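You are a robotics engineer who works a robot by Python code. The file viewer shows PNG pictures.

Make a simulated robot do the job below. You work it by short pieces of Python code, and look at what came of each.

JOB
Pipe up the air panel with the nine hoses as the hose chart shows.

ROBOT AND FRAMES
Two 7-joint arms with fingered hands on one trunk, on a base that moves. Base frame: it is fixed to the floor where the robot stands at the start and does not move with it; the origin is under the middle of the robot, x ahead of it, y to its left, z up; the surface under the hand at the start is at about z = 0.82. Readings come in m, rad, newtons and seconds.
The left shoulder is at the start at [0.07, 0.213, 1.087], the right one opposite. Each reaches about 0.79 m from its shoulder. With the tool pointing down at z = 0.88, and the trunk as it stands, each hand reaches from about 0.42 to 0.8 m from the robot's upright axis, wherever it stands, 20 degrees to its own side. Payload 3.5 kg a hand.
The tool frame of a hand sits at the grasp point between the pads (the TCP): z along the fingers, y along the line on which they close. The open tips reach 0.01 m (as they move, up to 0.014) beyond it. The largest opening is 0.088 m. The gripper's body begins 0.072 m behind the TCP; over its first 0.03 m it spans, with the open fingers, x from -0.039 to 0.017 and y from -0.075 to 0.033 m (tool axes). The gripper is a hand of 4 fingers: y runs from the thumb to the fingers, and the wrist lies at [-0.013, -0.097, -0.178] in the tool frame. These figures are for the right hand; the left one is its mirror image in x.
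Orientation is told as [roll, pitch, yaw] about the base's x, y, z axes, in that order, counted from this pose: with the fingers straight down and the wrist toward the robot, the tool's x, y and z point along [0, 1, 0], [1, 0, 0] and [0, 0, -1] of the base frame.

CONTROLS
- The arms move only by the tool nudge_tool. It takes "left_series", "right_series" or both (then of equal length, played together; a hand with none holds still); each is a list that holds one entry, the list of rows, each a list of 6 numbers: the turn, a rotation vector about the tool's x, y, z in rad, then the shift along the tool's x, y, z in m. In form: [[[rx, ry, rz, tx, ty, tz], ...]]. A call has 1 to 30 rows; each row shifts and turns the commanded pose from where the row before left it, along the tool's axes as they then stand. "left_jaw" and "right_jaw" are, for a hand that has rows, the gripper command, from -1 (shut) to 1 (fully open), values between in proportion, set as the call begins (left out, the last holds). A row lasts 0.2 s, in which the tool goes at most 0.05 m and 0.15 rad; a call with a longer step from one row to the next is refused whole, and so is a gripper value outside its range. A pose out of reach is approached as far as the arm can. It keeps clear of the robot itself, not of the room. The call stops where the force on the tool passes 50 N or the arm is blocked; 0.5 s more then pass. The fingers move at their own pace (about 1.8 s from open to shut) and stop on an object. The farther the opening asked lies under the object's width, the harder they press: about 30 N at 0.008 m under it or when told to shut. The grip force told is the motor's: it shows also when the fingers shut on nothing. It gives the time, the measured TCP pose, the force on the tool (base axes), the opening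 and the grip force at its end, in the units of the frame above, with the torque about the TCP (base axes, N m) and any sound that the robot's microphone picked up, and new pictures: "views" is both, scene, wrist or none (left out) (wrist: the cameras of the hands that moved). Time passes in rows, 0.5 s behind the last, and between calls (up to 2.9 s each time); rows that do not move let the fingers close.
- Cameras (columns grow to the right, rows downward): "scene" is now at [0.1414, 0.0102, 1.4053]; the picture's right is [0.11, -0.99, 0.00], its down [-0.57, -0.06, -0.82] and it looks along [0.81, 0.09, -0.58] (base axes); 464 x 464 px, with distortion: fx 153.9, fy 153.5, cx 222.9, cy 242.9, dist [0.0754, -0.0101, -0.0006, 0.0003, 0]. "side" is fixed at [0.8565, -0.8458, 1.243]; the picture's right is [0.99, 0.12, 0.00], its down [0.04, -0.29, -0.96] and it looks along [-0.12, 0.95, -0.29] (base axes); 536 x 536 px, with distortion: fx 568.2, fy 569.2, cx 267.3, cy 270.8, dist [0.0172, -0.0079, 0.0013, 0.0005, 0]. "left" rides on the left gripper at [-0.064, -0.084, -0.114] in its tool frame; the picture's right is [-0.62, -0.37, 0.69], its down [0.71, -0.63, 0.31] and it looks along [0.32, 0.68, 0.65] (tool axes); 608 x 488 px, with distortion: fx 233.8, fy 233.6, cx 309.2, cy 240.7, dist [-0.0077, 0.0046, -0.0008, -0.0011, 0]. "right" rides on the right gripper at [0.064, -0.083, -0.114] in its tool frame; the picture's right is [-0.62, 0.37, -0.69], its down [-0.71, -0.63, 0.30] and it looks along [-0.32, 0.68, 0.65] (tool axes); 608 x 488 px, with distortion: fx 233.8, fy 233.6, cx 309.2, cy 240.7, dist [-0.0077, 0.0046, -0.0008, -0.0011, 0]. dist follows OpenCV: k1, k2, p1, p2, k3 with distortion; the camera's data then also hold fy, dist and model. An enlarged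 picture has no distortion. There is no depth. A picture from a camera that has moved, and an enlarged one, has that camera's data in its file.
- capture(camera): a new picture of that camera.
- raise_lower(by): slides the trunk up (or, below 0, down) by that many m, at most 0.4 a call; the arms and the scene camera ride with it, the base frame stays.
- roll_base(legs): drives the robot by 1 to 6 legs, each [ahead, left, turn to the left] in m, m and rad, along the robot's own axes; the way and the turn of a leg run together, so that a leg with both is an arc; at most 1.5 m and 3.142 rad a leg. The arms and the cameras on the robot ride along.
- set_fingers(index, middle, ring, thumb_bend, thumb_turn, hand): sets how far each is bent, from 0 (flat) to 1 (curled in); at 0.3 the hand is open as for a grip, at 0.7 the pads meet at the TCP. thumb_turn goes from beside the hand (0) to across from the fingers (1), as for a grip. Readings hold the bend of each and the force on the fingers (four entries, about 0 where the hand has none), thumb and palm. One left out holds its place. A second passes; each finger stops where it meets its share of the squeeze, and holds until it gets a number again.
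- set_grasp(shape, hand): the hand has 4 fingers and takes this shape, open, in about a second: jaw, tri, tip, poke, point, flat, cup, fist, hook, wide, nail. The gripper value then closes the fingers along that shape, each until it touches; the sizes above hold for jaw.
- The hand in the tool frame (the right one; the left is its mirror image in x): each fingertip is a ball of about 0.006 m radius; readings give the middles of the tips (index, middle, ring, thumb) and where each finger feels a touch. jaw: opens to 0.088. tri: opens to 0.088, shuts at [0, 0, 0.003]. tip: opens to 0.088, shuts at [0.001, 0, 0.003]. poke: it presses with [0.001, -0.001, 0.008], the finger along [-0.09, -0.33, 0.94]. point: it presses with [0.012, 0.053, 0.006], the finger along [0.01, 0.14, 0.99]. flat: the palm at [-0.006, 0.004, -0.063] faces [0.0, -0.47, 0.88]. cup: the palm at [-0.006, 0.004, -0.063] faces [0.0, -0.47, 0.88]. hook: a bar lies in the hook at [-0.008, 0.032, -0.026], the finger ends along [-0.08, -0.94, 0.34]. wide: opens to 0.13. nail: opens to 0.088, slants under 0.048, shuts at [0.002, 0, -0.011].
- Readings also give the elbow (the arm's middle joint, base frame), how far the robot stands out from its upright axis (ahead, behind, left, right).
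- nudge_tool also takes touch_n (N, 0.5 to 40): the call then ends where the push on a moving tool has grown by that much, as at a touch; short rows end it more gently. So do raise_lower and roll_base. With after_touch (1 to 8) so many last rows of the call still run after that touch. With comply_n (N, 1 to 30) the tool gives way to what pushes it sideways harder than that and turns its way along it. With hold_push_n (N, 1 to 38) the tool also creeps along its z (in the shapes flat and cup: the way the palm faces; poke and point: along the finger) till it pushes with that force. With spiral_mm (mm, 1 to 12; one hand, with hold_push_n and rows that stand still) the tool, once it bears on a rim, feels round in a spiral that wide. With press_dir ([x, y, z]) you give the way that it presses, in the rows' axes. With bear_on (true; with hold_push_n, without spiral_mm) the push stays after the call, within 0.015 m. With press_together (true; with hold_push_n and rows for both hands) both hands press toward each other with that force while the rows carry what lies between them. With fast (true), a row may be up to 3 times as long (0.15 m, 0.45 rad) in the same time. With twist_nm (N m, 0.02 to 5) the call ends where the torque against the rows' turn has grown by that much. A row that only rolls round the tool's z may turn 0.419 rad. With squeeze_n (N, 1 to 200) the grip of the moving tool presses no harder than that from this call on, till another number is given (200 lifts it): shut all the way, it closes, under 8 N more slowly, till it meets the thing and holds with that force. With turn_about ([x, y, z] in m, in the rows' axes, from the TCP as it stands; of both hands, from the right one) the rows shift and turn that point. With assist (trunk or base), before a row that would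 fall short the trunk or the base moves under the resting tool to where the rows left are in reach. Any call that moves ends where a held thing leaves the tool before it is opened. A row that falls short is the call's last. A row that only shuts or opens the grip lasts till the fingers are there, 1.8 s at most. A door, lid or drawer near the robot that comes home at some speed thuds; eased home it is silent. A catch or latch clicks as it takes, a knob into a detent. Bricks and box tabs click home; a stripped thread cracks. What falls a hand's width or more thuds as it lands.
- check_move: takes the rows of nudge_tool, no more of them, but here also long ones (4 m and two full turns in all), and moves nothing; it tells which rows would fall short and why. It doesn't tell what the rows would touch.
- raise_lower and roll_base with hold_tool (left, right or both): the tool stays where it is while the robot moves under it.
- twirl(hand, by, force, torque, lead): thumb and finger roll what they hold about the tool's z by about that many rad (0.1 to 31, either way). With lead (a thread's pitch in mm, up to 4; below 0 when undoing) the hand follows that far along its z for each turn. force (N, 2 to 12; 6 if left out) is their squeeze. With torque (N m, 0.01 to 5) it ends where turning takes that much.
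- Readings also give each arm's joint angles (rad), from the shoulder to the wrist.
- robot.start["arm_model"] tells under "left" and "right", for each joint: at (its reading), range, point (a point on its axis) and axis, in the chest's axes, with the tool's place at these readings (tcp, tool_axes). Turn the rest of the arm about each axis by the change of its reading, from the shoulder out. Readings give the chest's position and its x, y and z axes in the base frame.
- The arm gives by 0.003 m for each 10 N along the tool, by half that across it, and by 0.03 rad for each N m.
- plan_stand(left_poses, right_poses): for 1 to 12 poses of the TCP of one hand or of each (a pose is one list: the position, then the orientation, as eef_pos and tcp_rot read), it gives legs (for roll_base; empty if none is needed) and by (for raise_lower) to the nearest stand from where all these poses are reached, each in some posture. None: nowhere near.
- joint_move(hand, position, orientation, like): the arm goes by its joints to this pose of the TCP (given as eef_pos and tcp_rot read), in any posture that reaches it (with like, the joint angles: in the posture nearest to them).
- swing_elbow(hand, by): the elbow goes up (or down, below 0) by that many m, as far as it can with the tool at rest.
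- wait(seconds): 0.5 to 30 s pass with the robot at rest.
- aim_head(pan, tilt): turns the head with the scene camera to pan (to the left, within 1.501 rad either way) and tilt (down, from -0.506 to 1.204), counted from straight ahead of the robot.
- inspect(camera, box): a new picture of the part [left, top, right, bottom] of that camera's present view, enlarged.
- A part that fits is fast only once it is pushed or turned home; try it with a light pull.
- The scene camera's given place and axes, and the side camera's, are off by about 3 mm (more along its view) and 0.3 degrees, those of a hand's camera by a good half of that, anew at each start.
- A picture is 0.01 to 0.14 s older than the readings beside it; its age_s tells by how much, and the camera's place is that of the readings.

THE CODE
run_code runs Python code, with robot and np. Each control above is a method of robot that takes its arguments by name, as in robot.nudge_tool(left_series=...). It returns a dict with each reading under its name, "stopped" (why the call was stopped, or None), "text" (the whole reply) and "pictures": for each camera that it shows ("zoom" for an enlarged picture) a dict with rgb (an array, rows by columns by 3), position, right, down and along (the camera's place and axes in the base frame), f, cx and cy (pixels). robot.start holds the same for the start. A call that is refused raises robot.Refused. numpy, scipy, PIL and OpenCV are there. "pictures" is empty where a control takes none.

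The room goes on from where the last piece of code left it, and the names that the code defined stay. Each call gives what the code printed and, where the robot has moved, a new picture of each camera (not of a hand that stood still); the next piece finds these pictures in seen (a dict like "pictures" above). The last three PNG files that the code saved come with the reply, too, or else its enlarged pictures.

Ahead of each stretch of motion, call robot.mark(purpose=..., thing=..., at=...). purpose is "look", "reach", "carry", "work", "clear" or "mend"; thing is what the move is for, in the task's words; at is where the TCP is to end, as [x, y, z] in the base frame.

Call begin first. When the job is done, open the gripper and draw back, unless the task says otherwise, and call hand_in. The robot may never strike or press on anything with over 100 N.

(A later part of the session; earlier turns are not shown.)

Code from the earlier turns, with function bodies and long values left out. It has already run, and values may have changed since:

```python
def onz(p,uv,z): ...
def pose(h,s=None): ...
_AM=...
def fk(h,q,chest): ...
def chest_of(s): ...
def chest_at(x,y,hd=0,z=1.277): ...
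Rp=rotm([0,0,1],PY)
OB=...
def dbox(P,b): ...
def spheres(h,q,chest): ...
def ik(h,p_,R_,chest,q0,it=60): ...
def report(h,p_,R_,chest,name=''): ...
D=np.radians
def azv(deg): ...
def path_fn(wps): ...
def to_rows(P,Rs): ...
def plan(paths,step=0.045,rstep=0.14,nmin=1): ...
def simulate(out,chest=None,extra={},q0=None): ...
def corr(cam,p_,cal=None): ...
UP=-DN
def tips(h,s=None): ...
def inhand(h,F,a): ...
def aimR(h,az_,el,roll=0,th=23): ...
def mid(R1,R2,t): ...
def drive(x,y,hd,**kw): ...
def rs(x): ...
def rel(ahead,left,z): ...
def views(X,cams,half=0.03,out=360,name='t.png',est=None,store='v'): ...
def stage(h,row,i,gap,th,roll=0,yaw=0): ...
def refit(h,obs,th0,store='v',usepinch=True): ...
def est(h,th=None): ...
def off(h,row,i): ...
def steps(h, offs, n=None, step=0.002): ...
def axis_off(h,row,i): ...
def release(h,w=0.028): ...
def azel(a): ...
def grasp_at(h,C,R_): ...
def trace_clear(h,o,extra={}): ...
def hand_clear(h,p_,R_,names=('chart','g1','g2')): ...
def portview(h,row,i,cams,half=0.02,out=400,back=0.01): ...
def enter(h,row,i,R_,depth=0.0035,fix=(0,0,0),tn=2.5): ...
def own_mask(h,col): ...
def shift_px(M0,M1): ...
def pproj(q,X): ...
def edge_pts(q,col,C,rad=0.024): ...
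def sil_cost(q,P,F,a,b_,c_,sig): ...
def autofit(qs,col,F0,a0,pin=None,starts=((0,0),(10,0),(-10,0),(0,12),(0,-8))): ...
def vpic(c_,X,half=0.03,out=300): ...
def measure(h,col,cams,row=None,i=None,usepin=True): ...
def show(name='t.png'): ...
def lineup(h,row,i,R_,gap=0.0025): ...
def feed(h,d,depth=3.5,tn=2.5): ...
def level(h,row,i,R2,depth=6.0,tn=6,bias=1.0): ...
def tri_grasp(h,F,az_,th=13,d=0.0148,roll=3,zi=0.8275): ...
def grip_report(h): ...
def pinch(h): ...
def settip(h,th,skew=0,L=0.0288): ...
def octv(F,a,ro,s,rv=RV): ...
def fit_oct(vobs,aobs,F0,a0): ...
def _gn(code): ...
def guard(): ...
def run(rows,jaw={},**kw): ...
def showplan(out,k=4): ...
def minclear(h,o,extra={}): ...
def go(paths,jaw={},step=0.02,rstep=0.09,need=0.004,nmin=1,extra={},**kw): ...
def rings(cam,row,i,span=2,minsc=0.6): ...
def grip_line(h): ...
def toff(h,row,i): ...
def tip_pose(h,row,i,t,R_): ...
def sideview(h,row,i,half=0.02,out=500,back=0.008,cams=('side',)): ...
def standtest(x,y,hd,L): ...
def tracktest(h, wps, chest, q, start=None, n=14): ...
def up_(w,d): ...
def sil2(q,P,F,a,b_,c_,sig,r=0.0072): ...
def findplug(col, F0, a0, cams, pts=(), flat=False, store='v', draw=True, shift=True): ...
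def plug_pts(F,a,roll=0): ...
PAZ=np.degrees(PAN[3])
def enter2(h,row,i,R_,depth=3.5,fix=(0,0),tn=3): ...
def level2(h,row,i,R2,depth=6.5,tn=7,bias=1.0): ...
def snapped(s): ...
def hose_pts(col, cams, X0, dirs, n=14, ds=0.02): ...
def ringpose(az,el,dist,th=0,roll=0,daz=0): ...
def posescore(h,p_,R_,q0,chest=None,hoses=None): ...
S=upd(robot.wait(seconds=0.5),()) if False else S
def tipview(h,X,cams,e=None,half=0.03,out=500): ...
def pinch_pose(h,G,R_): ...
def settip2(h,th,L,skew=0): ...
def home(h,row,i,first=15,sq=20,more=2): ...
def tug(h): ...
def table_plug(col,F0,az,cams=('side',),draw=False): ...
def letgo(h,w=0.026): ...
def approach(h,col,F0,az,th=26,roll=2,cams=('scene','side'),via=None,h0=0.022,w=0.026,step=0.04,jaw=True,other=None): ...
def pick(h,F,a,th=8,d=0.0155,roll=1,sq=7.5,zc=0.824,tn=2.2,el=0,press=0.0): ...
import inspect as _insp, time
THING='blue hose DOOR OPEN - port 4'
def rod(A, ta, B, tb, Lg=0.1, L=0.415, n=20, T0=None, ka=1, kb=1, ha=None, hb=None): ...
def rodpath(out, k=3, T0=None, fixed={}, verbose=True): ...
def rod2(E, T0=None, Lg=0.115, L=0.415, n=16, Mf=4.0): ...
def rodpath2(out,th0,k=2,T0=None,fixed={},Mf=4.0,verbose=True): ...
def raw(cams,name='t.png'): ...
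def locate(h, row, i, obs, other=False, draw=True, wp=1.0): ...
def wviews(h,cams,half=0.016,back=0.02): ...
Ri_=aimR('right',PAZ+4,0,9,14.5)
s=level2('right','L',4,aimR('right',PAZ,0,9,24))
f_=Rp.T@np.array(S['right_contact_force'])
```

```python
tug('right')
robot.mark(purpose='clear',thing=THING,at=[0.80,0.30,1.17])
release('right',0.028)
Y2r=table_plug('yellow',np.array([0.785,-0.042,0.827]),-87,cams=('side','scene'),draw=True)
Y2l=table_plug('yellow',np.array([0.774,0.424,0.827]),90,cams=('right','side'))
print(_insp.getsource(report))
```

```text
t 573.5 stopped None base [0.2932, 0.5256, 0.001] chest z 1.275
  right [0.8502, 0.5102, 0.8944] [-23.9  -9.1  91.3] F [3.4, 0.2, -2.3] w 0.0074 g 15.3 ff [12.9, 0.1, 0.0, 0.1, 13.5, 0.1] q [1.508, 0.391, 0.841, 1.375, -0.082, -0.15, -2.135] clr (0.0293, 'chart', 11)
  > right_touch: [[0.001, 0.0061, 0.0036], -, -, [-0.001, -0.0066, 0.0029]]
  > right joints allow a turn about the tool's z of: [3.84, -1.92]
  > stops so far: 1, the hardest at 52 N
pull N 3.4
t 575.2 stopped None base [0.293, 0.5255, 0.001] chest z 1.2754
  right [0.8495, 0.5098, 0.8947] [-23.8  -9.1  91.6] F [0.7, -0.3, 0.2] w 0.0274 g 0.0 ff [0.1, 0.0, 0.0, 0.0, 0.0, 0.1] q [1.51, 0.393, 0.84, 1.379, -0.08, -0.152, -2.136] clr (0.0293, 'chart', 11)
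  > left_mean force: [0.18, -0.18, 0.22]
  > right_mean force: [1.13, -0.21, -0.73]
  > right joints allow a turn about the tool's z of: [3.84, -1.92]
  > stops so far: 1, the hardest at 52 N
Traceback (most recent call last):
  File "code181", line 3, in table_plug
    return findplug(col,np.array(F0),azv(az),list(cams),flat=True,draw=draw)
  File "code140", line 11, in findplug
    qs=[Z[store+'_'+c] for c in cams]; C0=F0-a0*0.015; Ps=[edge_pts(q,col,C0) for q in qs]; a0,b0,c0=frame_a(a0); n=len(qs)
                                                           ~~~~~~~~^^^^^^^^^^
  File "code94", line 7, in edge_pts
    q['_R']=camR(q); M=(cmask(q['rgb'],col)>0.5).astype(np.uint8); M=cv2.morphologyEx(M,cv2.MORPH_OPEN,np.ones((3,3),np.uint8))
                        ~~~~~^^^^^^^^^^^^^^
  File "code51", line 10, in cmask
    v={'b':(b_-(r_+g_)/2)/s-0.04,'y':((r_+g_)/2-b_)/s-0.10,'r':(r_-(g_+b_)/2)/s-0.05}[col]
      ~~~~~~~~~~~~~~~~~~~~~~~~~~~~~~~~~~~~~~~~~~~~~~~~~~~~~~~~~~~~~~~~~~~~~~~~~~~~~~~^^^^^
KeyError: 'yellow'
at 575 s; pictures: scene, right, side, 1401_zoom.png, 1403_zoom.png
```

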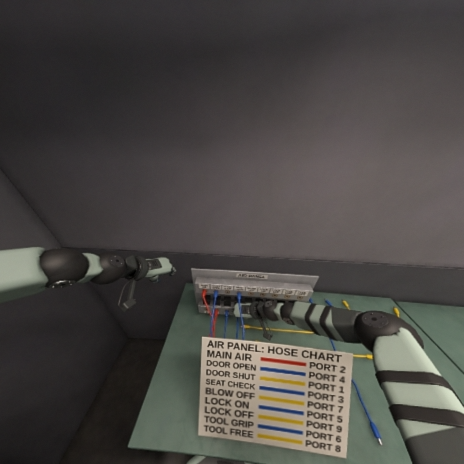

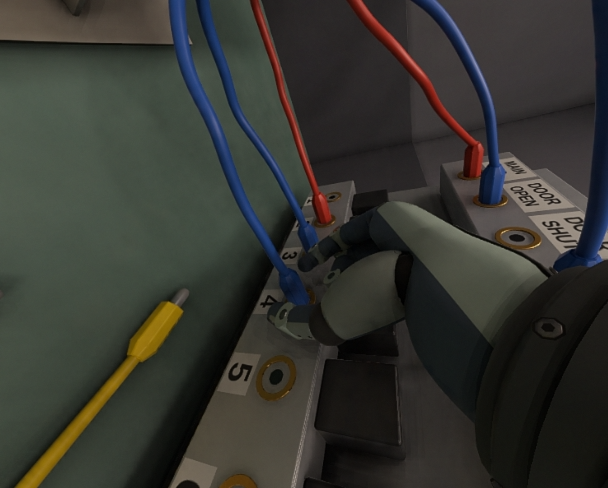

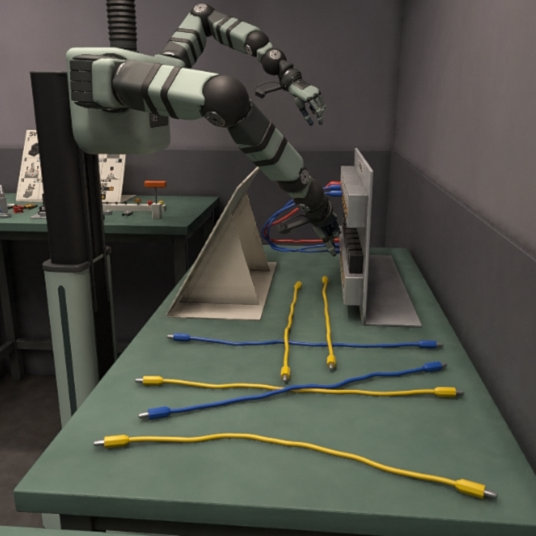

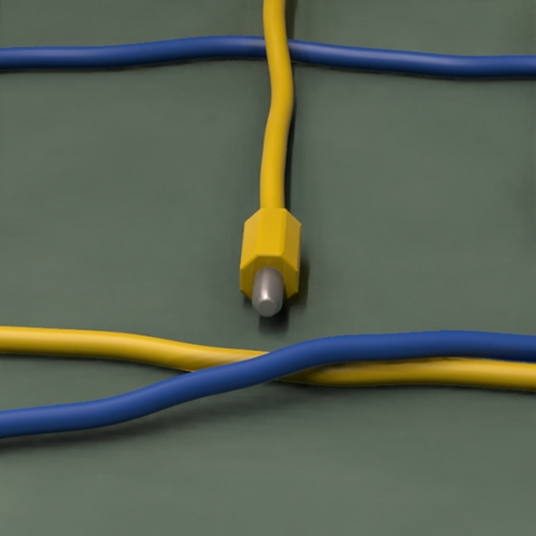

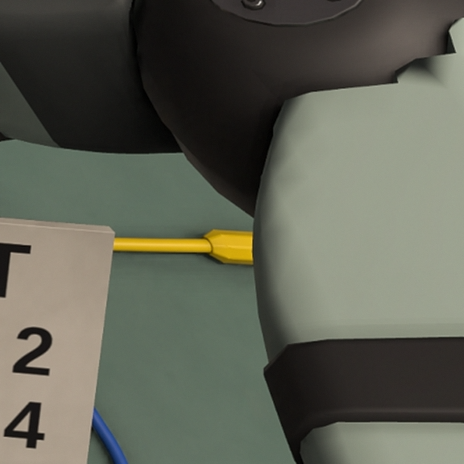

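```python
Y2r=table_plug('y',np.array([0.785,-0.042,0.827]),-87,cams=('side',),draw=True)
def reach(h,g,x,y,hd,q0,via=()):
    ch=chest_at(x,y,D(hd)); q=np.array(q0); cur=fk(h,q,ch)[:2]; rng=_AM[h]['rng']; cm=(9,); em=0
    for w in list(via)+[up_(g,0.12),g]:
        P,Rs=path_fn([cur,w])(np.linspace(0,1,7))
        for p_,R_ in zip(P[1:],Rs[1:]):
            q,e=ik(h,p_,R_,ch,q); em=max(em,e); sp=spheres(h,q,ch)
            cm=min(cm,min((round(float((dbox(sp[:,:3],b)-sp[:,3]).min()),3),n,int((dbox(sp[:,:3],b)-sp[:,3]).argmin())) for n,b in OB.items() if n!='table'))
        cur=w
    return 'e%.0f c%.0f%s%d m%.2f'%(em*1000,cm[0]*1000,cm[1][:2],cm[2],np.minimum(q-rng[:,0],rng[:,1]-q).min()),q
def tgrasp(h,x,y,az,th=8): return grasp_at(h,np.array([x,y,0.827])-azv(az)*0.0155,aimR(h,az,0,1,th))
qR_=np.array([2.54,0.53,0.99,2.14,1.035,0.2,-0.78]); qL_=np.array(S['left_joint angles'])
for bx,by,hd in ((0.24,0.22,0),(0.22,0.05,0),(0.22,-0.05,0),(0.22,-0.10,0),(0.22,-0.15,0),(0.24,-0.10,10),(0.24,-0.15,15),(0.26,-0.2,20)):
    t=reach('right',tgrasp('right',0.785,-0.042,-87),bx,by,hd,qR_)[0]; t2=reach('right',up_(tgrasp('right',0.785,-0.33,-87,25),0.08),bx,by,hd,qR_)[0]
    L=[reach('left',tgrasp('left',0.78,yy,90),bx,by,hd,qL_,via=[(np.array([0.72,0.10,1.17]),aimR('left',80,0,3,15))])[0] for yy in (0.16,0.12,0.06)]
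    print((bx,by,hd),'R',t,'|',t2,' L',L)
```

```text
plug F [ 0.7852 -0.0412  0.827 ] az,el (-85.0, 0.0) cam shifts [] cost -37
(0.24, 0.22, 0) R e0 c113ch19 m0.96 | e0 c202ch19 m1.18  L ['e29 c-6ch12 m0.03', 'e33 c-11ch12 m0.03', 'e69 c-9ch12 m0.11']
(0.22, 0.05, 0) R e0 c136ch19 m0.44 | e0 c300wa29 m0.93  L ['e0 c29ch12 m0.26', 'e0 c63ch11 m0.15', 'e0 c104ch10 m0.04']
(0.22, -0.05, 0) R e0 c136ch19 m0.12 | e0 c300wa29 m0.69  L ['e0 c24ch13 m0.56', 'e0 c62ch12 m0.45', 'e0 c115ch10 m0.28']
(0.22, -0.1, 0) R e0 c136ch19 m0.03 | e0 c300wa29 m0.59  L ['e0 c20ch13 m0.71', 'e0 c59ch12 m0.60', 'e0 c115ch11 m0.44']
(0.22, -0.15, 0) R e5 c136ch19 m0.03 | e0 c300wa29 m0.48  L ['e0 c19ch13 m0.86', 'e0 c57ch12 m0.76', 'e0 c113ch11 m0.59']
(0.24, -0.1, 10) R e0 c136ch19 m0.18 | e0 c300wa29 m0.51  L ['e0 c22ch13 m0.51', 'e0 c60ch12 m0.41', 'e0 c115ch11 m0.24']
(0.24, -0.15, 15) R e0 c136ch19 m0.13 | e0 c300wa29 m0.39  L ['e0 c25ch13 m0.54', 'e0 c62ch13 m0.45', 'e0 c116ch11 m0.30']
(0.26, -0.2, 20) R e0 c136ch19 m0.07 | e0 c300wa29 m0.26  L ['e0 c25ch14 m0.57', 'e0 c62ch13 m0.49', 'e0 c116ch12 m0.35']
at 575 s; pictures: t.png
```

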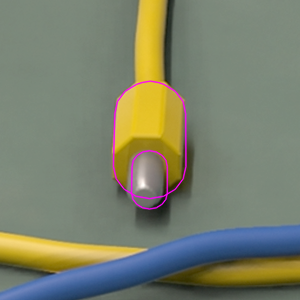

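```python
pr_,Rr_=pose('right'); pl_,Rl_=pose('left')
wr=(rel(0.545,-0.09,1.16),aimR('right',-55,0,4,15)); wl=(rel(0.53,0.19,1.18),aimR('left',72,0,3,15))
paths={'right':[(pr_+[-0.013,-0.003,0.022],Rr_),(np.array([0.826,0.46,0.95]),aimR('right',-2,0,9,20)),(np.array([0.822,0.44,1.04]),aimR('right',-10,0,9,19)),(np.array([0.828,0.437,1.11]),aimR('right',-28,0,7,17)),wr],'left':[wl]}
rows,out=plan(paths,step=0.03,rstep=0.12); simulate(out); trace_clear('right',out['right'])
s=go(paths,step=0.03,rstep=0.12)
THING='yellow hose DOOR SHUT - port 1'
robot.mark(purpose='reach',thing=THING,at=[0.785,-0.026,0.83])
s=drive(0.22,0.0,0)
```

```text
sim right n 18 err 0.0002 clear (0.0071, 'sol', 25) limit margin 0.57 q [ 2.29  0.47  1.    1.89  0.82  0.14 -0.84]
 sim left n 18 err 0.0002 clear (0.0877, 'plate', 28) limit margin 0.07 q [ 2.66  0.41  0.52  2.02  0.63  0.04 -0.55]
 arm-arm 0.156
right 7so25 13so25 22so25 27up23 28up23 23up25 24up25 25up25 29up25 41up29 52up29 54pl29 55pl29 58pl29 62pl29 66pl29 69pl29 70pl29 71pl29
t 580.0 stopped None base [0.2931, 0.5255, 0.001] chest z 1.279
  right [0.8355, 0.4377, 1.1591] [-15.1  -3.8  35.2] F [0.5, 0.4, -0.2] w 0.0275 g 0.1 ff [0.1, 0.0, 0.0, 0.2, 0.0, 0.1] q [2.276, 0.48, 1.026, 1.911, 0.84, 0.159, -0.841] clr (0.2111, 'chart', 16)
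  left [0.8227, 0.7152, 1.1801] [ 15.4  -3.3 -18. ] F [0.2, 0.2, 0.1] w 0.029 g 0.1 ff [0.1, 0.0, 0.0, 0.0, 0.0, 0.1] q [2.672, 0.401, 0.513, 2.04, 0.62, 0.058, -0.541] clr (0.2426, 'chart', 16)
  > left joints allow a turn about the tool's z of: [3.316, -1.745]
  > right joints allow a turn about the tool's z of: [1.571, -2.618]
  > stops so far: 1, the hardest at 52 N
  off plan mm [-2.6  1.7 -0.9] deg 0.3
  off plan mm [-0.1 -0.8  0.1] deg 0.4
t 583.1 stopped None base [0.2113, -0.0076, -0.004] chest z 1.2794
  left [0.7488, 0.1821, 1.1814] [ 15.4  -3.3 -18.1] F [-0.6, -0.5, -0.8] w 0.029 g 0.0 ff [0.0, 0.0, 0.0, 0.0, 0.0, 0.0] q [2.669, 0.403, 0.511, 2.037, 0.616, 0.056, -0.545] clr (0.2291, 'chart', 16)
  right [0.7613, -0.0963, 1.1584] [-15.   -3.9  35.2] F [0.3, 0.5, 0.0] w 0.0275 g 0.1 ff [0.1, 0.1, 0.0, 0.0, 0.1, 0.1] q [2.276, 0.478, 1.026, 1.906, 0.84, 0.155, -0.843] clr (0.3762, 'chart', 16)
  > stops so far: 1, the hardest at 52 N
at 583 s; pictures: scene, right, left, side
```

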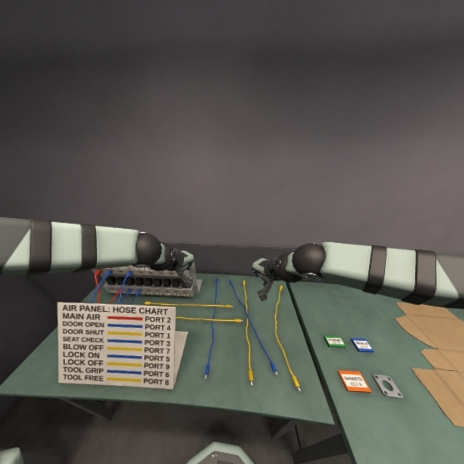

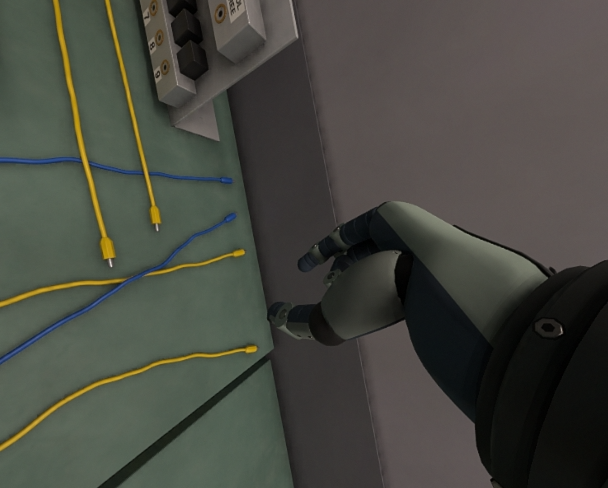

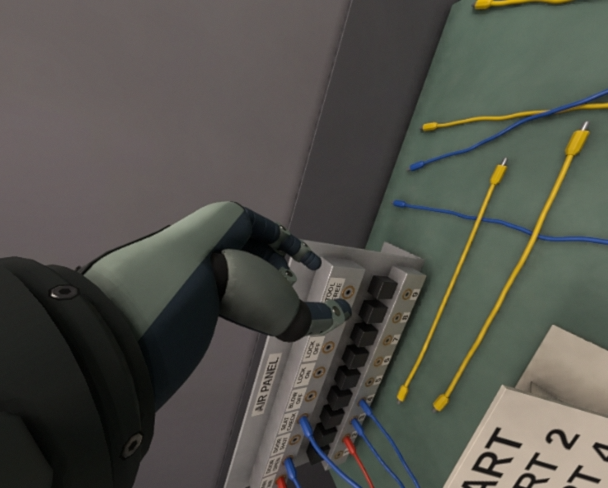

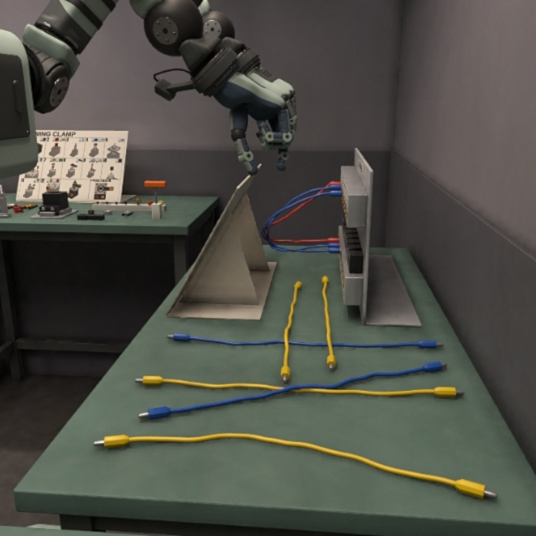

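```python
F,a=approach('right','y',Y2r[0],-85,th=8,cams=('right','side'),jaw=False)
```

```text
plug F [ 0.7865 -0.043   0.827 ] az,el (-86.3, 0.0) cam shifts [-1.3 -0.7] cost -205
t 585.8 stopped None base [0.2186, -0.0025, -0.003] chest z 1.2793
  right [0.7864, -0.0237, 0.8557] [-8.3 -2.1  3.9] F [-0.5, 0.4, -0.6] w 0.0275 g 0.1 ff [0.0, 0.1, 0.1, 0.1, 0.1, 0.1] q [1.513, -0.086, 0.813, 1.194, 0.777, 0.497, -0.318] clr (0.173, 'table', 16)
  > right joints allow a turn about the tool's z of: [0.524, -1.745]
  > stops so far: 1, the hardest at 52 N
  off plan mm [1.  4.1 2.7] deg 0.4
 plug F [ 0.7848 -0.0392  0.8267] az,el (-86.0, -0.0) cam shifts [-0.  1.] cost -71
at 586 s; pictures: scene, right, left, side, t.png
```

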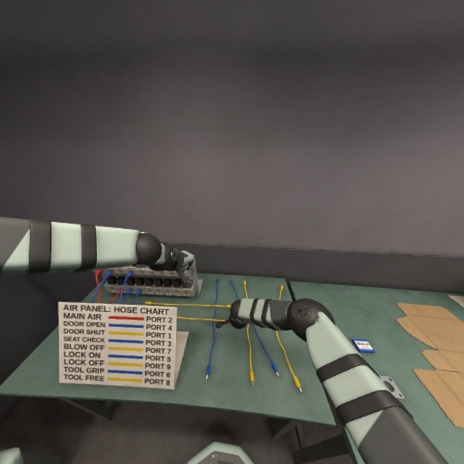

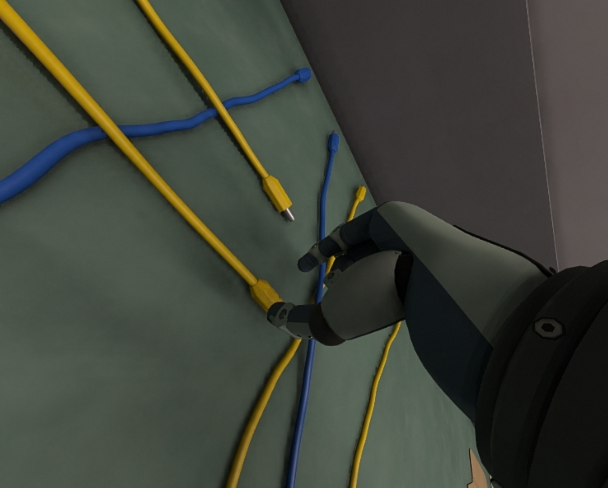

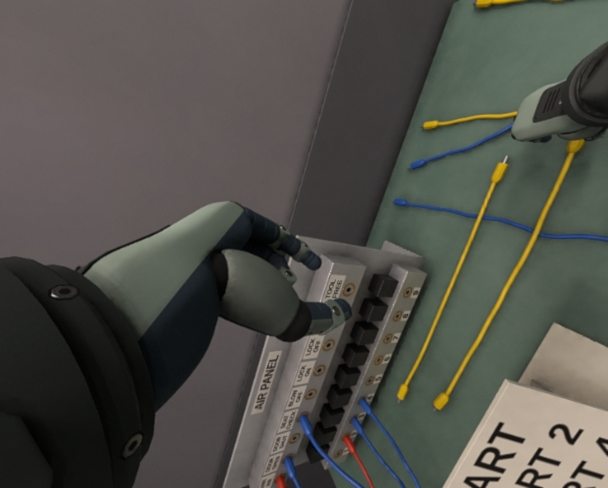

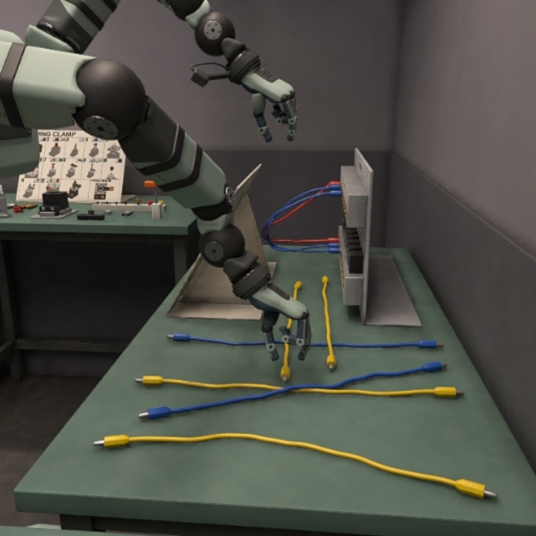

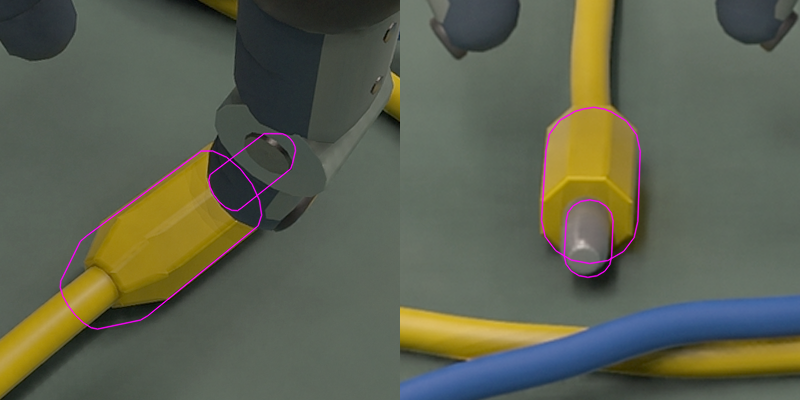

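```python
F,a=findplug('y',F+a*0.003,a,['right','side'],pts=[('right',np.array([103,281]),-0.0298),('side',np.array([186,254]),0.014)])
```

```text
plug F [ 0.7842 -0.0436  0.8282] az,el (-86.9, 1.5) cam shifts [0.9 0.2] cost -76
at 586 s; pictures: t.png
```

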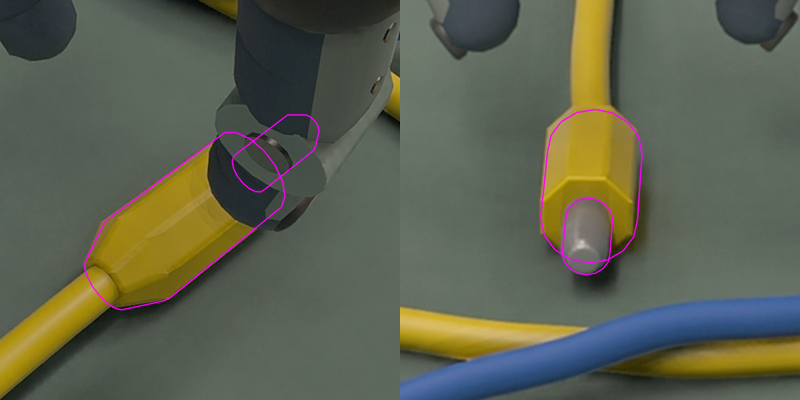

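```python
robot.mark(purpose='reach',thing=THING,at=(F-a*0.0155).tolist())
pick('right',F,azv(azel(a)[0]))
tipview('right',pinch('right'),['side','right'],e=est('right'),half=0.025,out=450)
```

```text
t 588.1 stopped stopped in row 9 (right hand): the force on the tool changed by as much as was asked; the commanded pose now lies on the row's line, as far along as the tool got base [0.2186, -0.0025, -0.003] chest z 1.2793
  right [0.7826, -0.0292, 0.8324] [-8.1 -0.9  2.9] F [-0.3, -0.4, -0.2] w 0.0271 g 0.1 ff [0.0, 0.0, 0.0, 0.1, 0.1, 0.0] q [1.454, -0.099, 0.787, 1.126, 0.745, 0.48, -0.328] clr (0.1507, 'table', 16)
  > right joints allow a turn about the tool's z of: [0.524, -1.571]
  > stops so far: 1, the hardest at 52 N
  > stopped in row 9 (right hand): the force on the tool changed by as much as was asked; the commanded pose now lies on the row's line, as far along as the tool got
  off plan mm [-0.7 -1.5  5.4] deg 0.3
  tips z [0.8283 0.8285]
t 590.8 stopped None base [0.2186, -0.0025, -0.003] chest z 1.2793
  right [0.7837, -0.0287, 0.834] [-8.  -0.9  2.9] F [-0.8, 0.8, 1.6] w 0.0069 g 7.7 ff [7.0, 0.0, 0.0, 0.0, 6.8, 0.0] q [1.459, -0.096, 0.789, 1.134, 0.747, 0.48, -0.326] clr (0.1527, 'table', 16)
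  > left_mean force: [0.0, -0.01, -0.18]
  > right_mean force: [-0.21, -0.09, 0.72]
  > right_touch: [[0.0014, 0.0056, 0.0039], -, -, [0.0009, -0.0079, 0.0053]]
  > right joints allow a turn about the tool's z of: [0.524, -1.571]
  > stops so far: 1, the hardest at 52 N
 tips [[1.4, 9.0, 4.3], [-7.2, -1.5, -49.1], [0.0, -12.2, 3.2]] touch [[1.4, 5.6, 3.9], None, [0.9, -7.9, 5.3]]
  tips z [0.8297 0.8306]
at 591 s; pictures: scene, right, side, t.png
```

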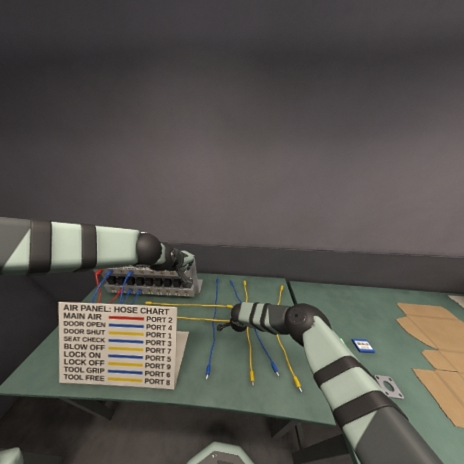

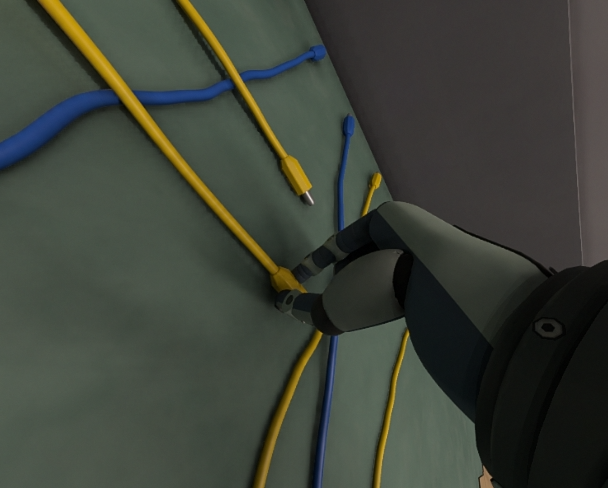

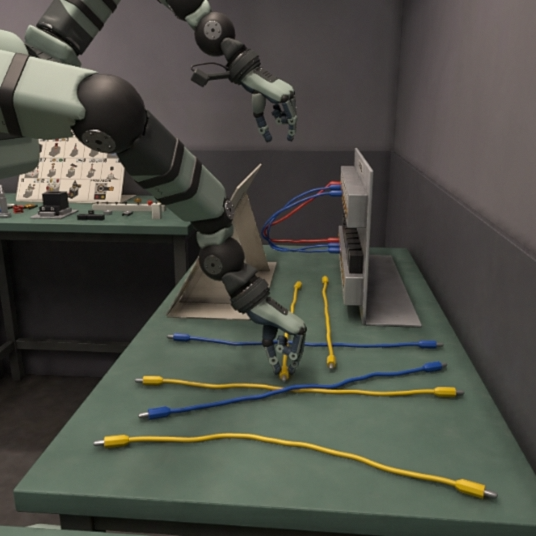

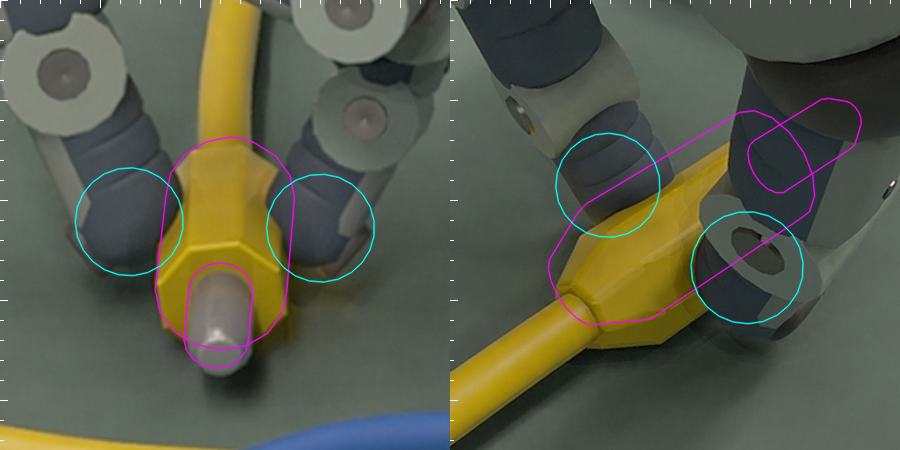

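```python
F1,a1=findplug('y',F,a,['right','side'],pts=[('right',np.array([127,312]),-0.0298),('side',np.array([219,353]),0.014)])
Ft,at=inhand('right',F1,a1); g_=grip_line('right')[0]; d_=Ft-g_; print((d_-(d_@at)*at)*1000, d_@at)
print(S['right_fingertips'])
```

```text
plug F [ 0.7823 -0.043   0.8275] az,el (-85.1, 0.0) cam shifts [ 1.1 -0.4] cost -41
right F_tool [-13.2  -2.3   8.4] tip_tool [-27.   -1.8  10.3] theta 8.0  skew 2.0
[ 0.2594 -1.3956  2.1873] 0.014511999444588333
[[0.0014, 0.009, 0.0043], [-0.0072, -0.0015, -0.0491], [-0.0218, -0.0036, -0.0549], [0.0, -0.0122, 0.0032]]
at 591 s; pictures: t.png
```

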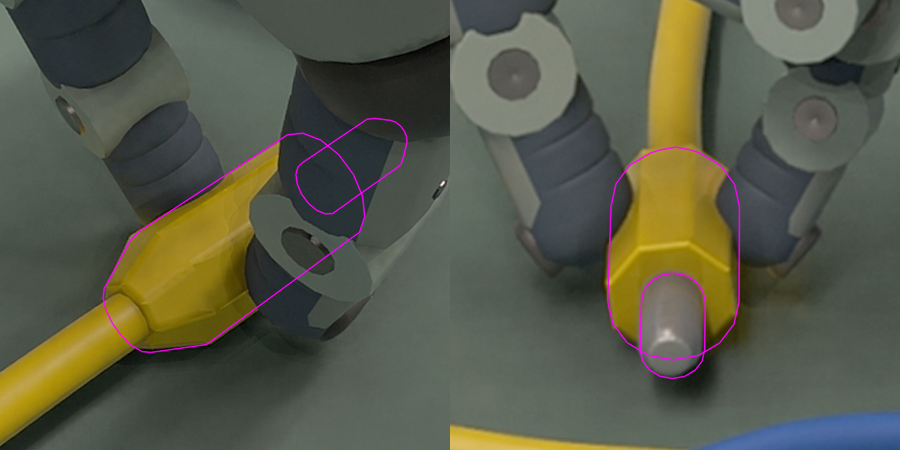

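```python
robot.mark(purpose='mend',thing=THING,at=(pose('right')[0]-UP*0.002).tolist())
release('right',0.021)
s=run({'right':to_rows(np.array([pose('right')[0]+np.array([-0.0003,0,-0.001])*k for k in range(3)]),[pose('right')[1]]*3)},touch_n=3.5)
print(tips('right')[[0,3],2].round(4))
run({'right':[[0.0]*6]*3},{'right':-1},squeeze_n=7.5); grip_report('right'); print(tips('right')[[0,3],2].round(4)); settip2('right',8,0.029)
tipview('right',pinch('right'),['side','right'],e=est('right'),half=0.025,out=450)
```

```text
t 592.3 stopped None base [0.2186, -0.0025, -0.003] chest z 1.2793
  right [0.7829, -0.0301, 0.8335] [-8.1 -0.9  2.9] F [0.5, 0.4, -0.4] w 0.0227 g 0.0 ff [0.0, 0.1, 0.1, 0.1, 0.1, 0.0] q [1.457, -0.096, 0.787, 1.133, 0.747, 0.482, -0.326] clr (0.1515, 'table', 16)
  > left_mean force: [0.19, 0.05, 0.08]
  > right_mean force: [-0.11, 0.35, 0.67]
  > right joints allow a turn about the tool's z of: [0.524, -1.571]
  > stops so far: 1, the hardest at 52 N
t 593.2 stopped None base [0.2186, -0.0025, -0.003] chest z 1.2793
  right [0.7822, -0.0294, 0.8305] [-8.1 -0.9  2.9] F [0.0, -0.4, -0.6] w 0.0227 g 0.1 ff [0.0, 0.1, 0.1, 0.0, 0.0, 0.1] q [1.452, -0.098, 0.785, 1.127, 0.744, 0.482, -0.326] clr (0.1498, 'table', 16)
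  > right joints allow a turn about the tool's z of: [0.524, -1.571]
  > stops so far: 1, the hardest at 52 N
[0.8282 0.8282]
t 595.0 stopped None base [0.2186, -0.0025, -0.003] chest z 1.2793
  right [0.7824, -0.0298, 0.8306] [-8.1 -0.9  2.9] F [-0.9, -0.3, 0.6] w 0.0106 g 7.6 ff [6.1, 0.0, 0.0, 0.0, 6.4, 0.0] q [1.452, -0.098, 0.784, 1.127, 0.744, 0.482, -0.328] clr (0.1496, 'table', 16)
  > left_mean force: [0.06, 0.0, 0.09]
  > right_mean force: [0.02, 0.04, 0.02]
  > right_touch: [[0.0002, 0.0072, 0.0027], -, -, [0.0003, -0.0075, 0.0027]]
  > right joints allow a turn about the tool's z of: [0.524, -1.571]
  > stops so far: 1, the hardest at 52 N
 tips [[0.6, 11.4, 2.4], [-7.1, -2.7, -47.2], [0.5, -10.8, 3.2]] touch [[0.2, 7.2, 2.7], None, [0.3, -7.5, 2.7]]
[0.8283 0.8272]
at 595 s; pictures: scene, right, side, t.png
```

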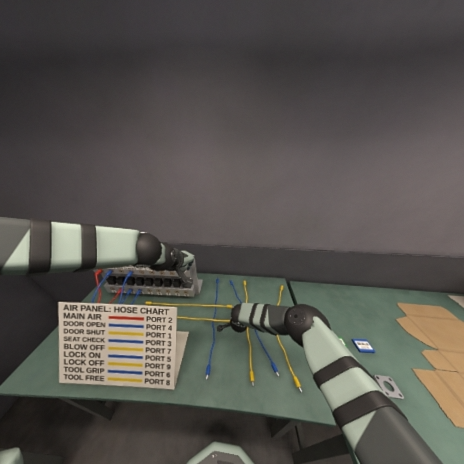

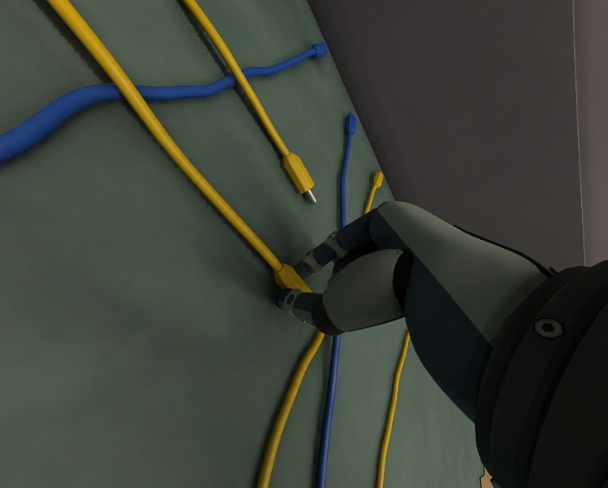

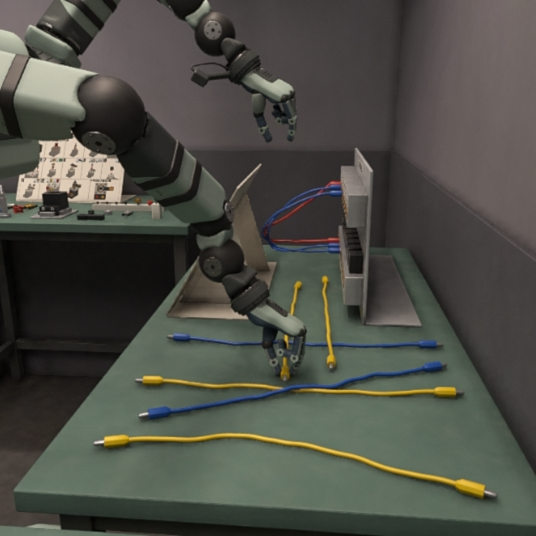

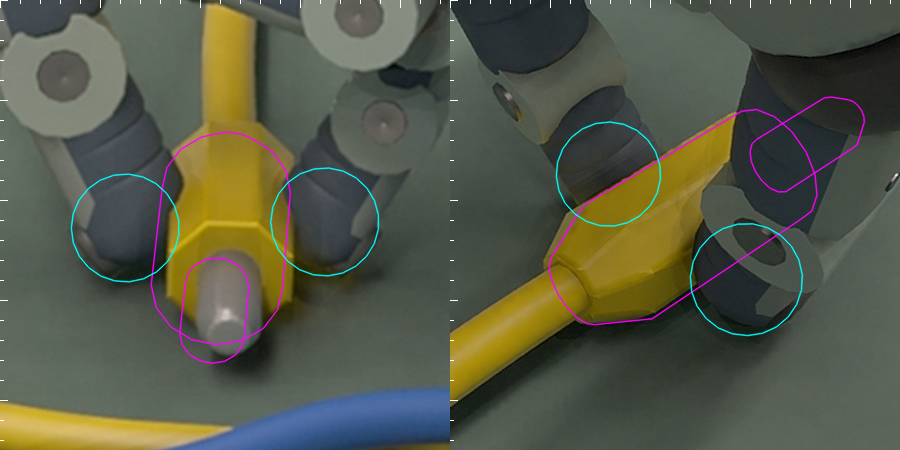

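```python
pr_,Rr_=pose('right'); pl_,Rl_=pose('left')
eR=(np.array([0.785,-0.283,0.885]),aimR('right',-88,14,1,8))
gl_=tgrasp('left',0.778,0.16,91)
paths={'right':[(pr_+[0,-0.004,0.02],Rr_),(np.array([0.784,-0.10,0.878]),mid(Rr_,eR[1],0.8)),eR],'left':[(np.array([0.77,0.145,1.10]),mid(Rl_,gl_[1],0.7)),up_(gl_,0.13)]}
rows,out=plan(paths,step=0.022,rstep=0.10); simulate(out); trace_clear('left',out['left'])
robot.mark(purpose='carry',thing=THING,at=eR[0].tolist())
s=go(paths,step=0.022,rstep=0.10); grip_report('right')
```

```text
sim right n 17 err 0.0001 clear (0.032, 'table', 28) limit margin 0.30 q [ 1.74  0.38  0.51  1.53  0.58  0.57 -0.57]
 sim left n 17 err 0.0002 clear (0.0463, 'chart', 17) limit margin 0.31 q [ 2.    0.11  0.5   1.7   0.63  0.36 -0.08]
 arm-arm 0.087
left 142ch27 139ch27 134ch27 127ch27 122ch27 116ch27 111ch27 105ch27 98ch27 90ch17 80ch17 70ch17 61ch17 54ch17 49ch17 46ch17 46ch17 47ch17
t 599.4 stopped None base [0.2186, -0.0025, -0.003] chest z 1.2784
  right [0.785, -0.2825, 0.8849] [-21.4  -1.1   2.4] F [0.5, 0.1, -0.2] w 0.0105 g 7.8 ff [6.3, 0.0, 0.1, 0.0, 6.2, 0.1] q [1.754, 0.377, 0.496, 1.557, 0.572, 0.571, -0.557] clr (0.1946, 'table', 16)
  left [0.7779, 0.1436, 0.9629] [ 8.2 -1.2  0.8] F [0.5, -0.3, 0.4] w 0.029 g 0.1 ff [0.0, 0.0, 0.1, 0.1, 0.1, 0.0] q [2.018, 0.11, 0.501, 1.731, 0.632, 0.368, -0.061] clr (0.0541, 'chart', 16)
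  > right_touch: [[0.0016, 0.0064, 0.003], -, -, [0.0013, -0.0059, 0.0026]]
  > left joints allow a turn about the tool's z of: [2.443, -1.396]
  > right joints allow a turn about the tool's z of: [1.222, -2.094]
  > stops so far: 1, the hardest at 52 N
  off plan mm [ 0.   0.5 -0.1] deg 0.6
  off plan mm [-0.3 -0.5  2.9] deg 0.3
 tips [[0.6, 11.4, 2.4], [-6.8, -1.9, -48.9], [0.7, -10.9, 1.9]] touch [[1.6, 6.4, 3.0], None, [1.3, -5.9, 2.6]]
at 599 s; pictures: scene, right, left, side
```

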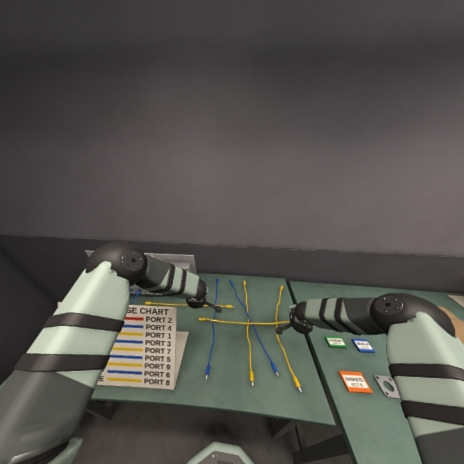

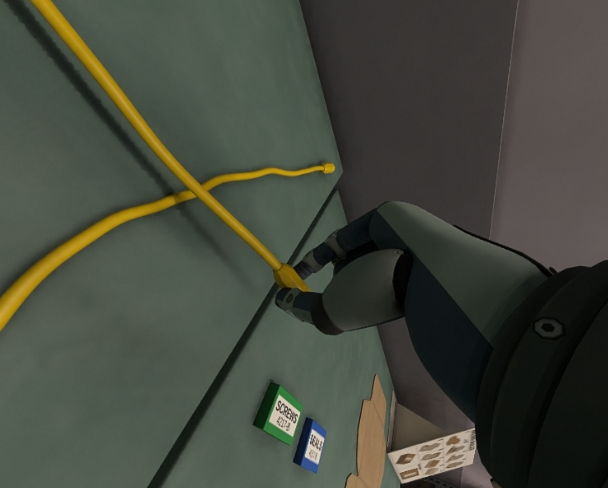

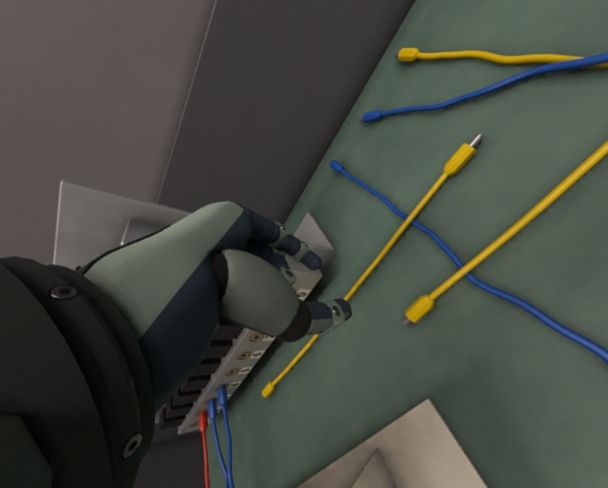

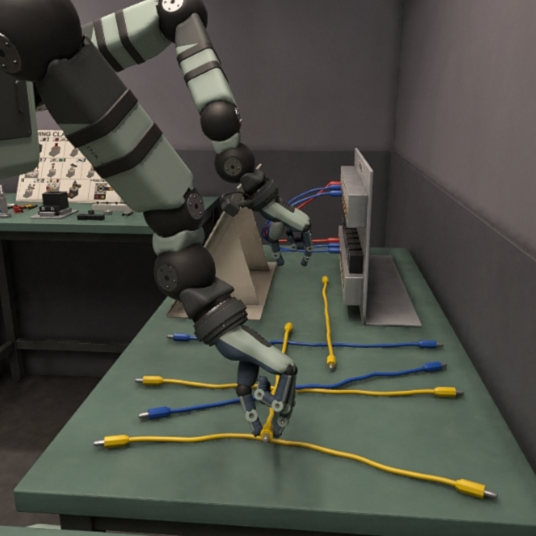

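```python
qL=corr('left',seen['left']); Pf=onz(qL,(412,317),0.827); Pr=onz(qL,(433,297),0.827); print(Pf,Pr,np.linalg.norm(Pf-Pr))
az_=azel((Pf-Pr)/np.linalg.norm(Pf-Pr))[0]
views((Pf+Pr)/2,['left','side','scene'],half=0.03,out=400,name=None)
F,a=findplug('y',Pr+azv(az_)*0.0298,azv(az_),['left','side','scene'],flat=True)
```

```text
[0.7698 0.166  0.827 ] [0.7712 0.1357 0.827 ] 0.030339594193796508
 plug F [0.7706 0.1673 0.827 ] az,el (93.3, 0.0) cam shifts [ 0.8 -0.6  0.1 -1.8] cost -204
at 599 s; pictures: t.png
```

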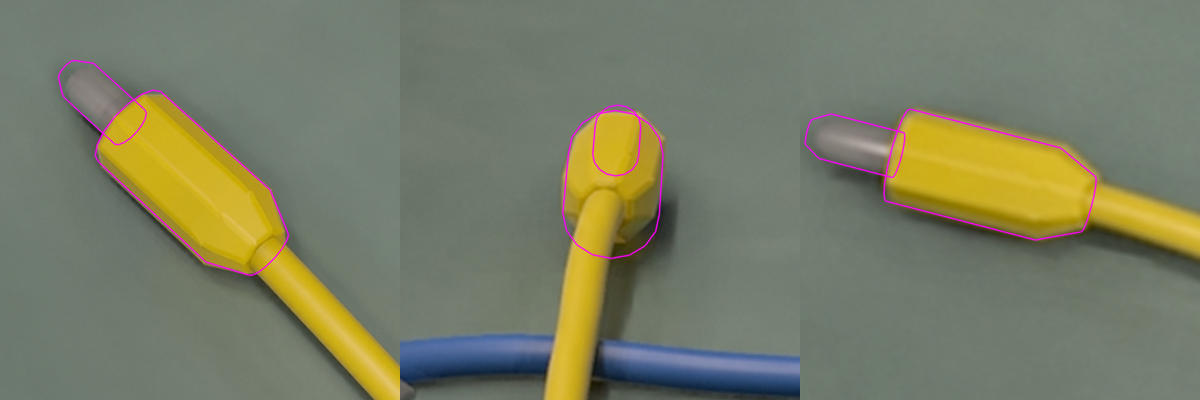

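```python
def hover(h,col,F,a,th=8,h0=0.02,via=(),other=None,cams=None,step=0.025,d=0.0155,jaw={}):
    R_=aimR(h,azel(a)[0],0,1,th); C=np.array(F)-np.array(a)*d; C[2]=0.828; g=grasp_at(h,C,R_)
    paths={h:list(via)+[up_(g,0.06),up_(g,h0)]}; paths.update(other or {})
    robot.mark(purpose='reach',thing=THING,at=g[0].tolist())
    go(paths,jaw,step=step,rstep=0.12); cams=cams or [h,'side']
    views(np.array(F)-np.array(a)*0.012,cams,half=0.027,out=450,name=None)
    return findplug(col,np.array(F),np.array(a),cams)
def down(h,F,a,th=8,d=0.0155,roll=1,dz=0.0):
    C=np.array(F)-np.array(a)*d; C[2]=max(C[2],0.827)+dz; R_=aimR(h,azel(a)[0],0,roll,th); p_,_=grasp_at(h,C,R_)
    s=go({h:[(p_+UP*0.010,R_),(p_,R_)]},step=0.0045,rstep=0.05,touch_n=3.5,need=0.001)
    pf,Rf=fk(h,np.array(S[h+'_joint angles']),chest_of(S))[:2]
    print('  tips z',tips(h)[[0,3],2].round(4),'axis z %.4f'%C[2],'fk-read',((pf-pose(h)[0])*1000).round(1))
    tipview(h,C,['side',h],e=(np.array(F),np.array(a)),half=0.025,out=450)
def shut(h,adj=(0,0,0),sq=7.5,th=8):
    p_,R_=pose(h); adj=np.array(adj,float)/1000
    rows=(to_rows(np.array([p_,p_+adj]),[R_]*2) if np.any(adj) else [])+[[0.0]*6]*3
    run({h:rows},{h:-1},squeeze_n=sq); grip_report(h); print('  tips z',tips(h)[[0,3],2].round(4)); settip2(h,th,0.0295)
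    tipview(h,pinch(h),['side',h],e=est(h),half=0.025,out=450)
F,a=hover('left','y',F,a,cams=['left','side'])
```

```text
t 601.2 stopped None base [0.2186, -0.0025, -0.003] chest z 1.2784
  left [0.7716, 0.1512, 0.851] [ 8.  -0.9  3.2] F [-0.3, -0.2, 0.8] w 0.029 g 0.0 ff [0.0, 0.1, 0.1, 0.0, 0.1, 0.0] q [1.702, 0.051, 0.422, 1.504, 0.543, 0.478, -0.049] clr (0.0361, 'chart', 16)
  > right_touch: [[0.0016, 0.0064, 0.0032], -, -, [0.0011, -0.0059, 0.0026]]
  > left joints allow a turn about the tool's z of: [2.094, -1.047]
  > stops so far: 1, the hardest at 52 N
  off plan mm [ 0.2 -0.2  0. ] deg 0.2
 plug F [0.7707 0.1677 0.8269] az,el (93.7, -1.1) cam shifts [ 0.5 -0.6] cost -110
at 601 s; pictures: scene, left, side, t.png
```

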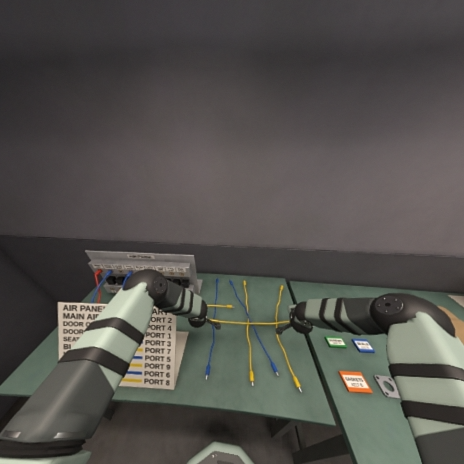

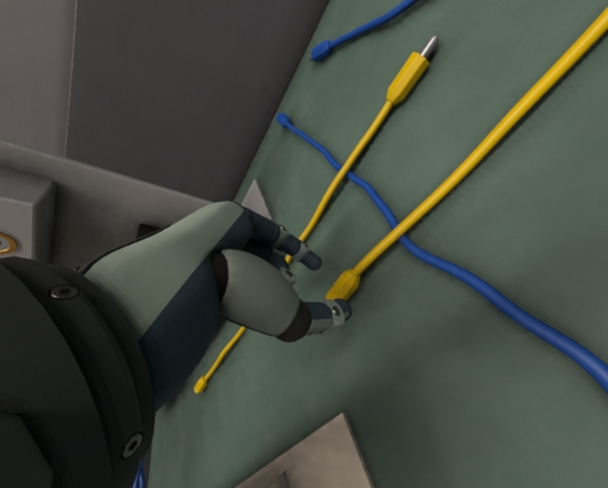

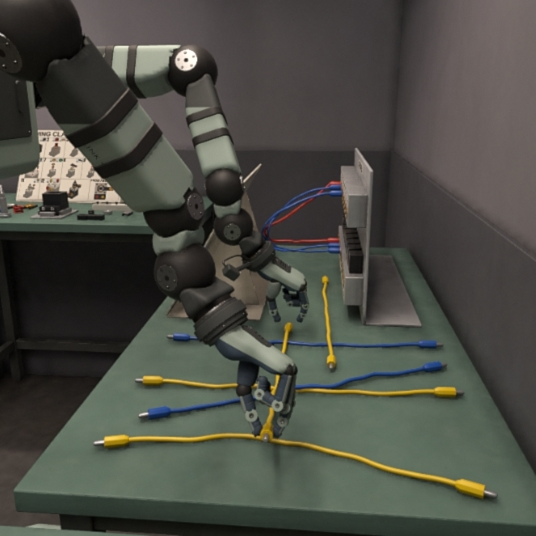

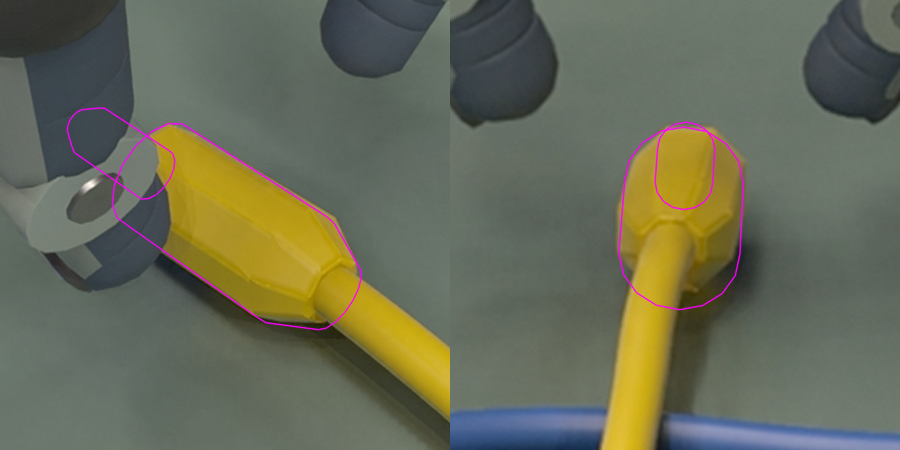

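```python
F,a=findplug('y',F,a,['left','side'],pts=[('left',np.array([335,290]),-0.0298),('side',np.array([219,246]),-0.0298)],draw=False)
down('left',F,a)
```

```text
plug F [0.7703 0.1669 0.8268] az,el (91.8, -6.7) cam shifts [ 1.2 -0.7] cost -115
t 602.9 stopped None base [0.2186, -0.0025, -0.003] chest z 1.2784
  left [0.7705, 0.1508, 0.8316] [ 8.1 -0.7  2.1] F [0.7, 0.1, 0.0] w 0.029 g 0.1 ff [0.1, 0.0, 0.0, 0.0, 0.1, 0.0] q [1.646, 0.038, 0.4, 1.454, 0.503, 0.487, -0.077] clr (0.0292, 'chart', 13)
  > right_touch: [[0.0013, 0.0069, 0.0031], -, -, [0.0007, -0.006, 0.0023]]
  > left joints allow a turn about the tool's z of: [1.92, -1.047]
  > stops so far: 1, the hardest at 52 N
  off plan mm [-0.3 -0.3 -0. ] deg 0.4
  tips z [0.8294 0.8275] axis z 0.8286 fk-read [-1.8 -1.3  0.3]
at 603 s; pictures: scene, left, side, t.png
```

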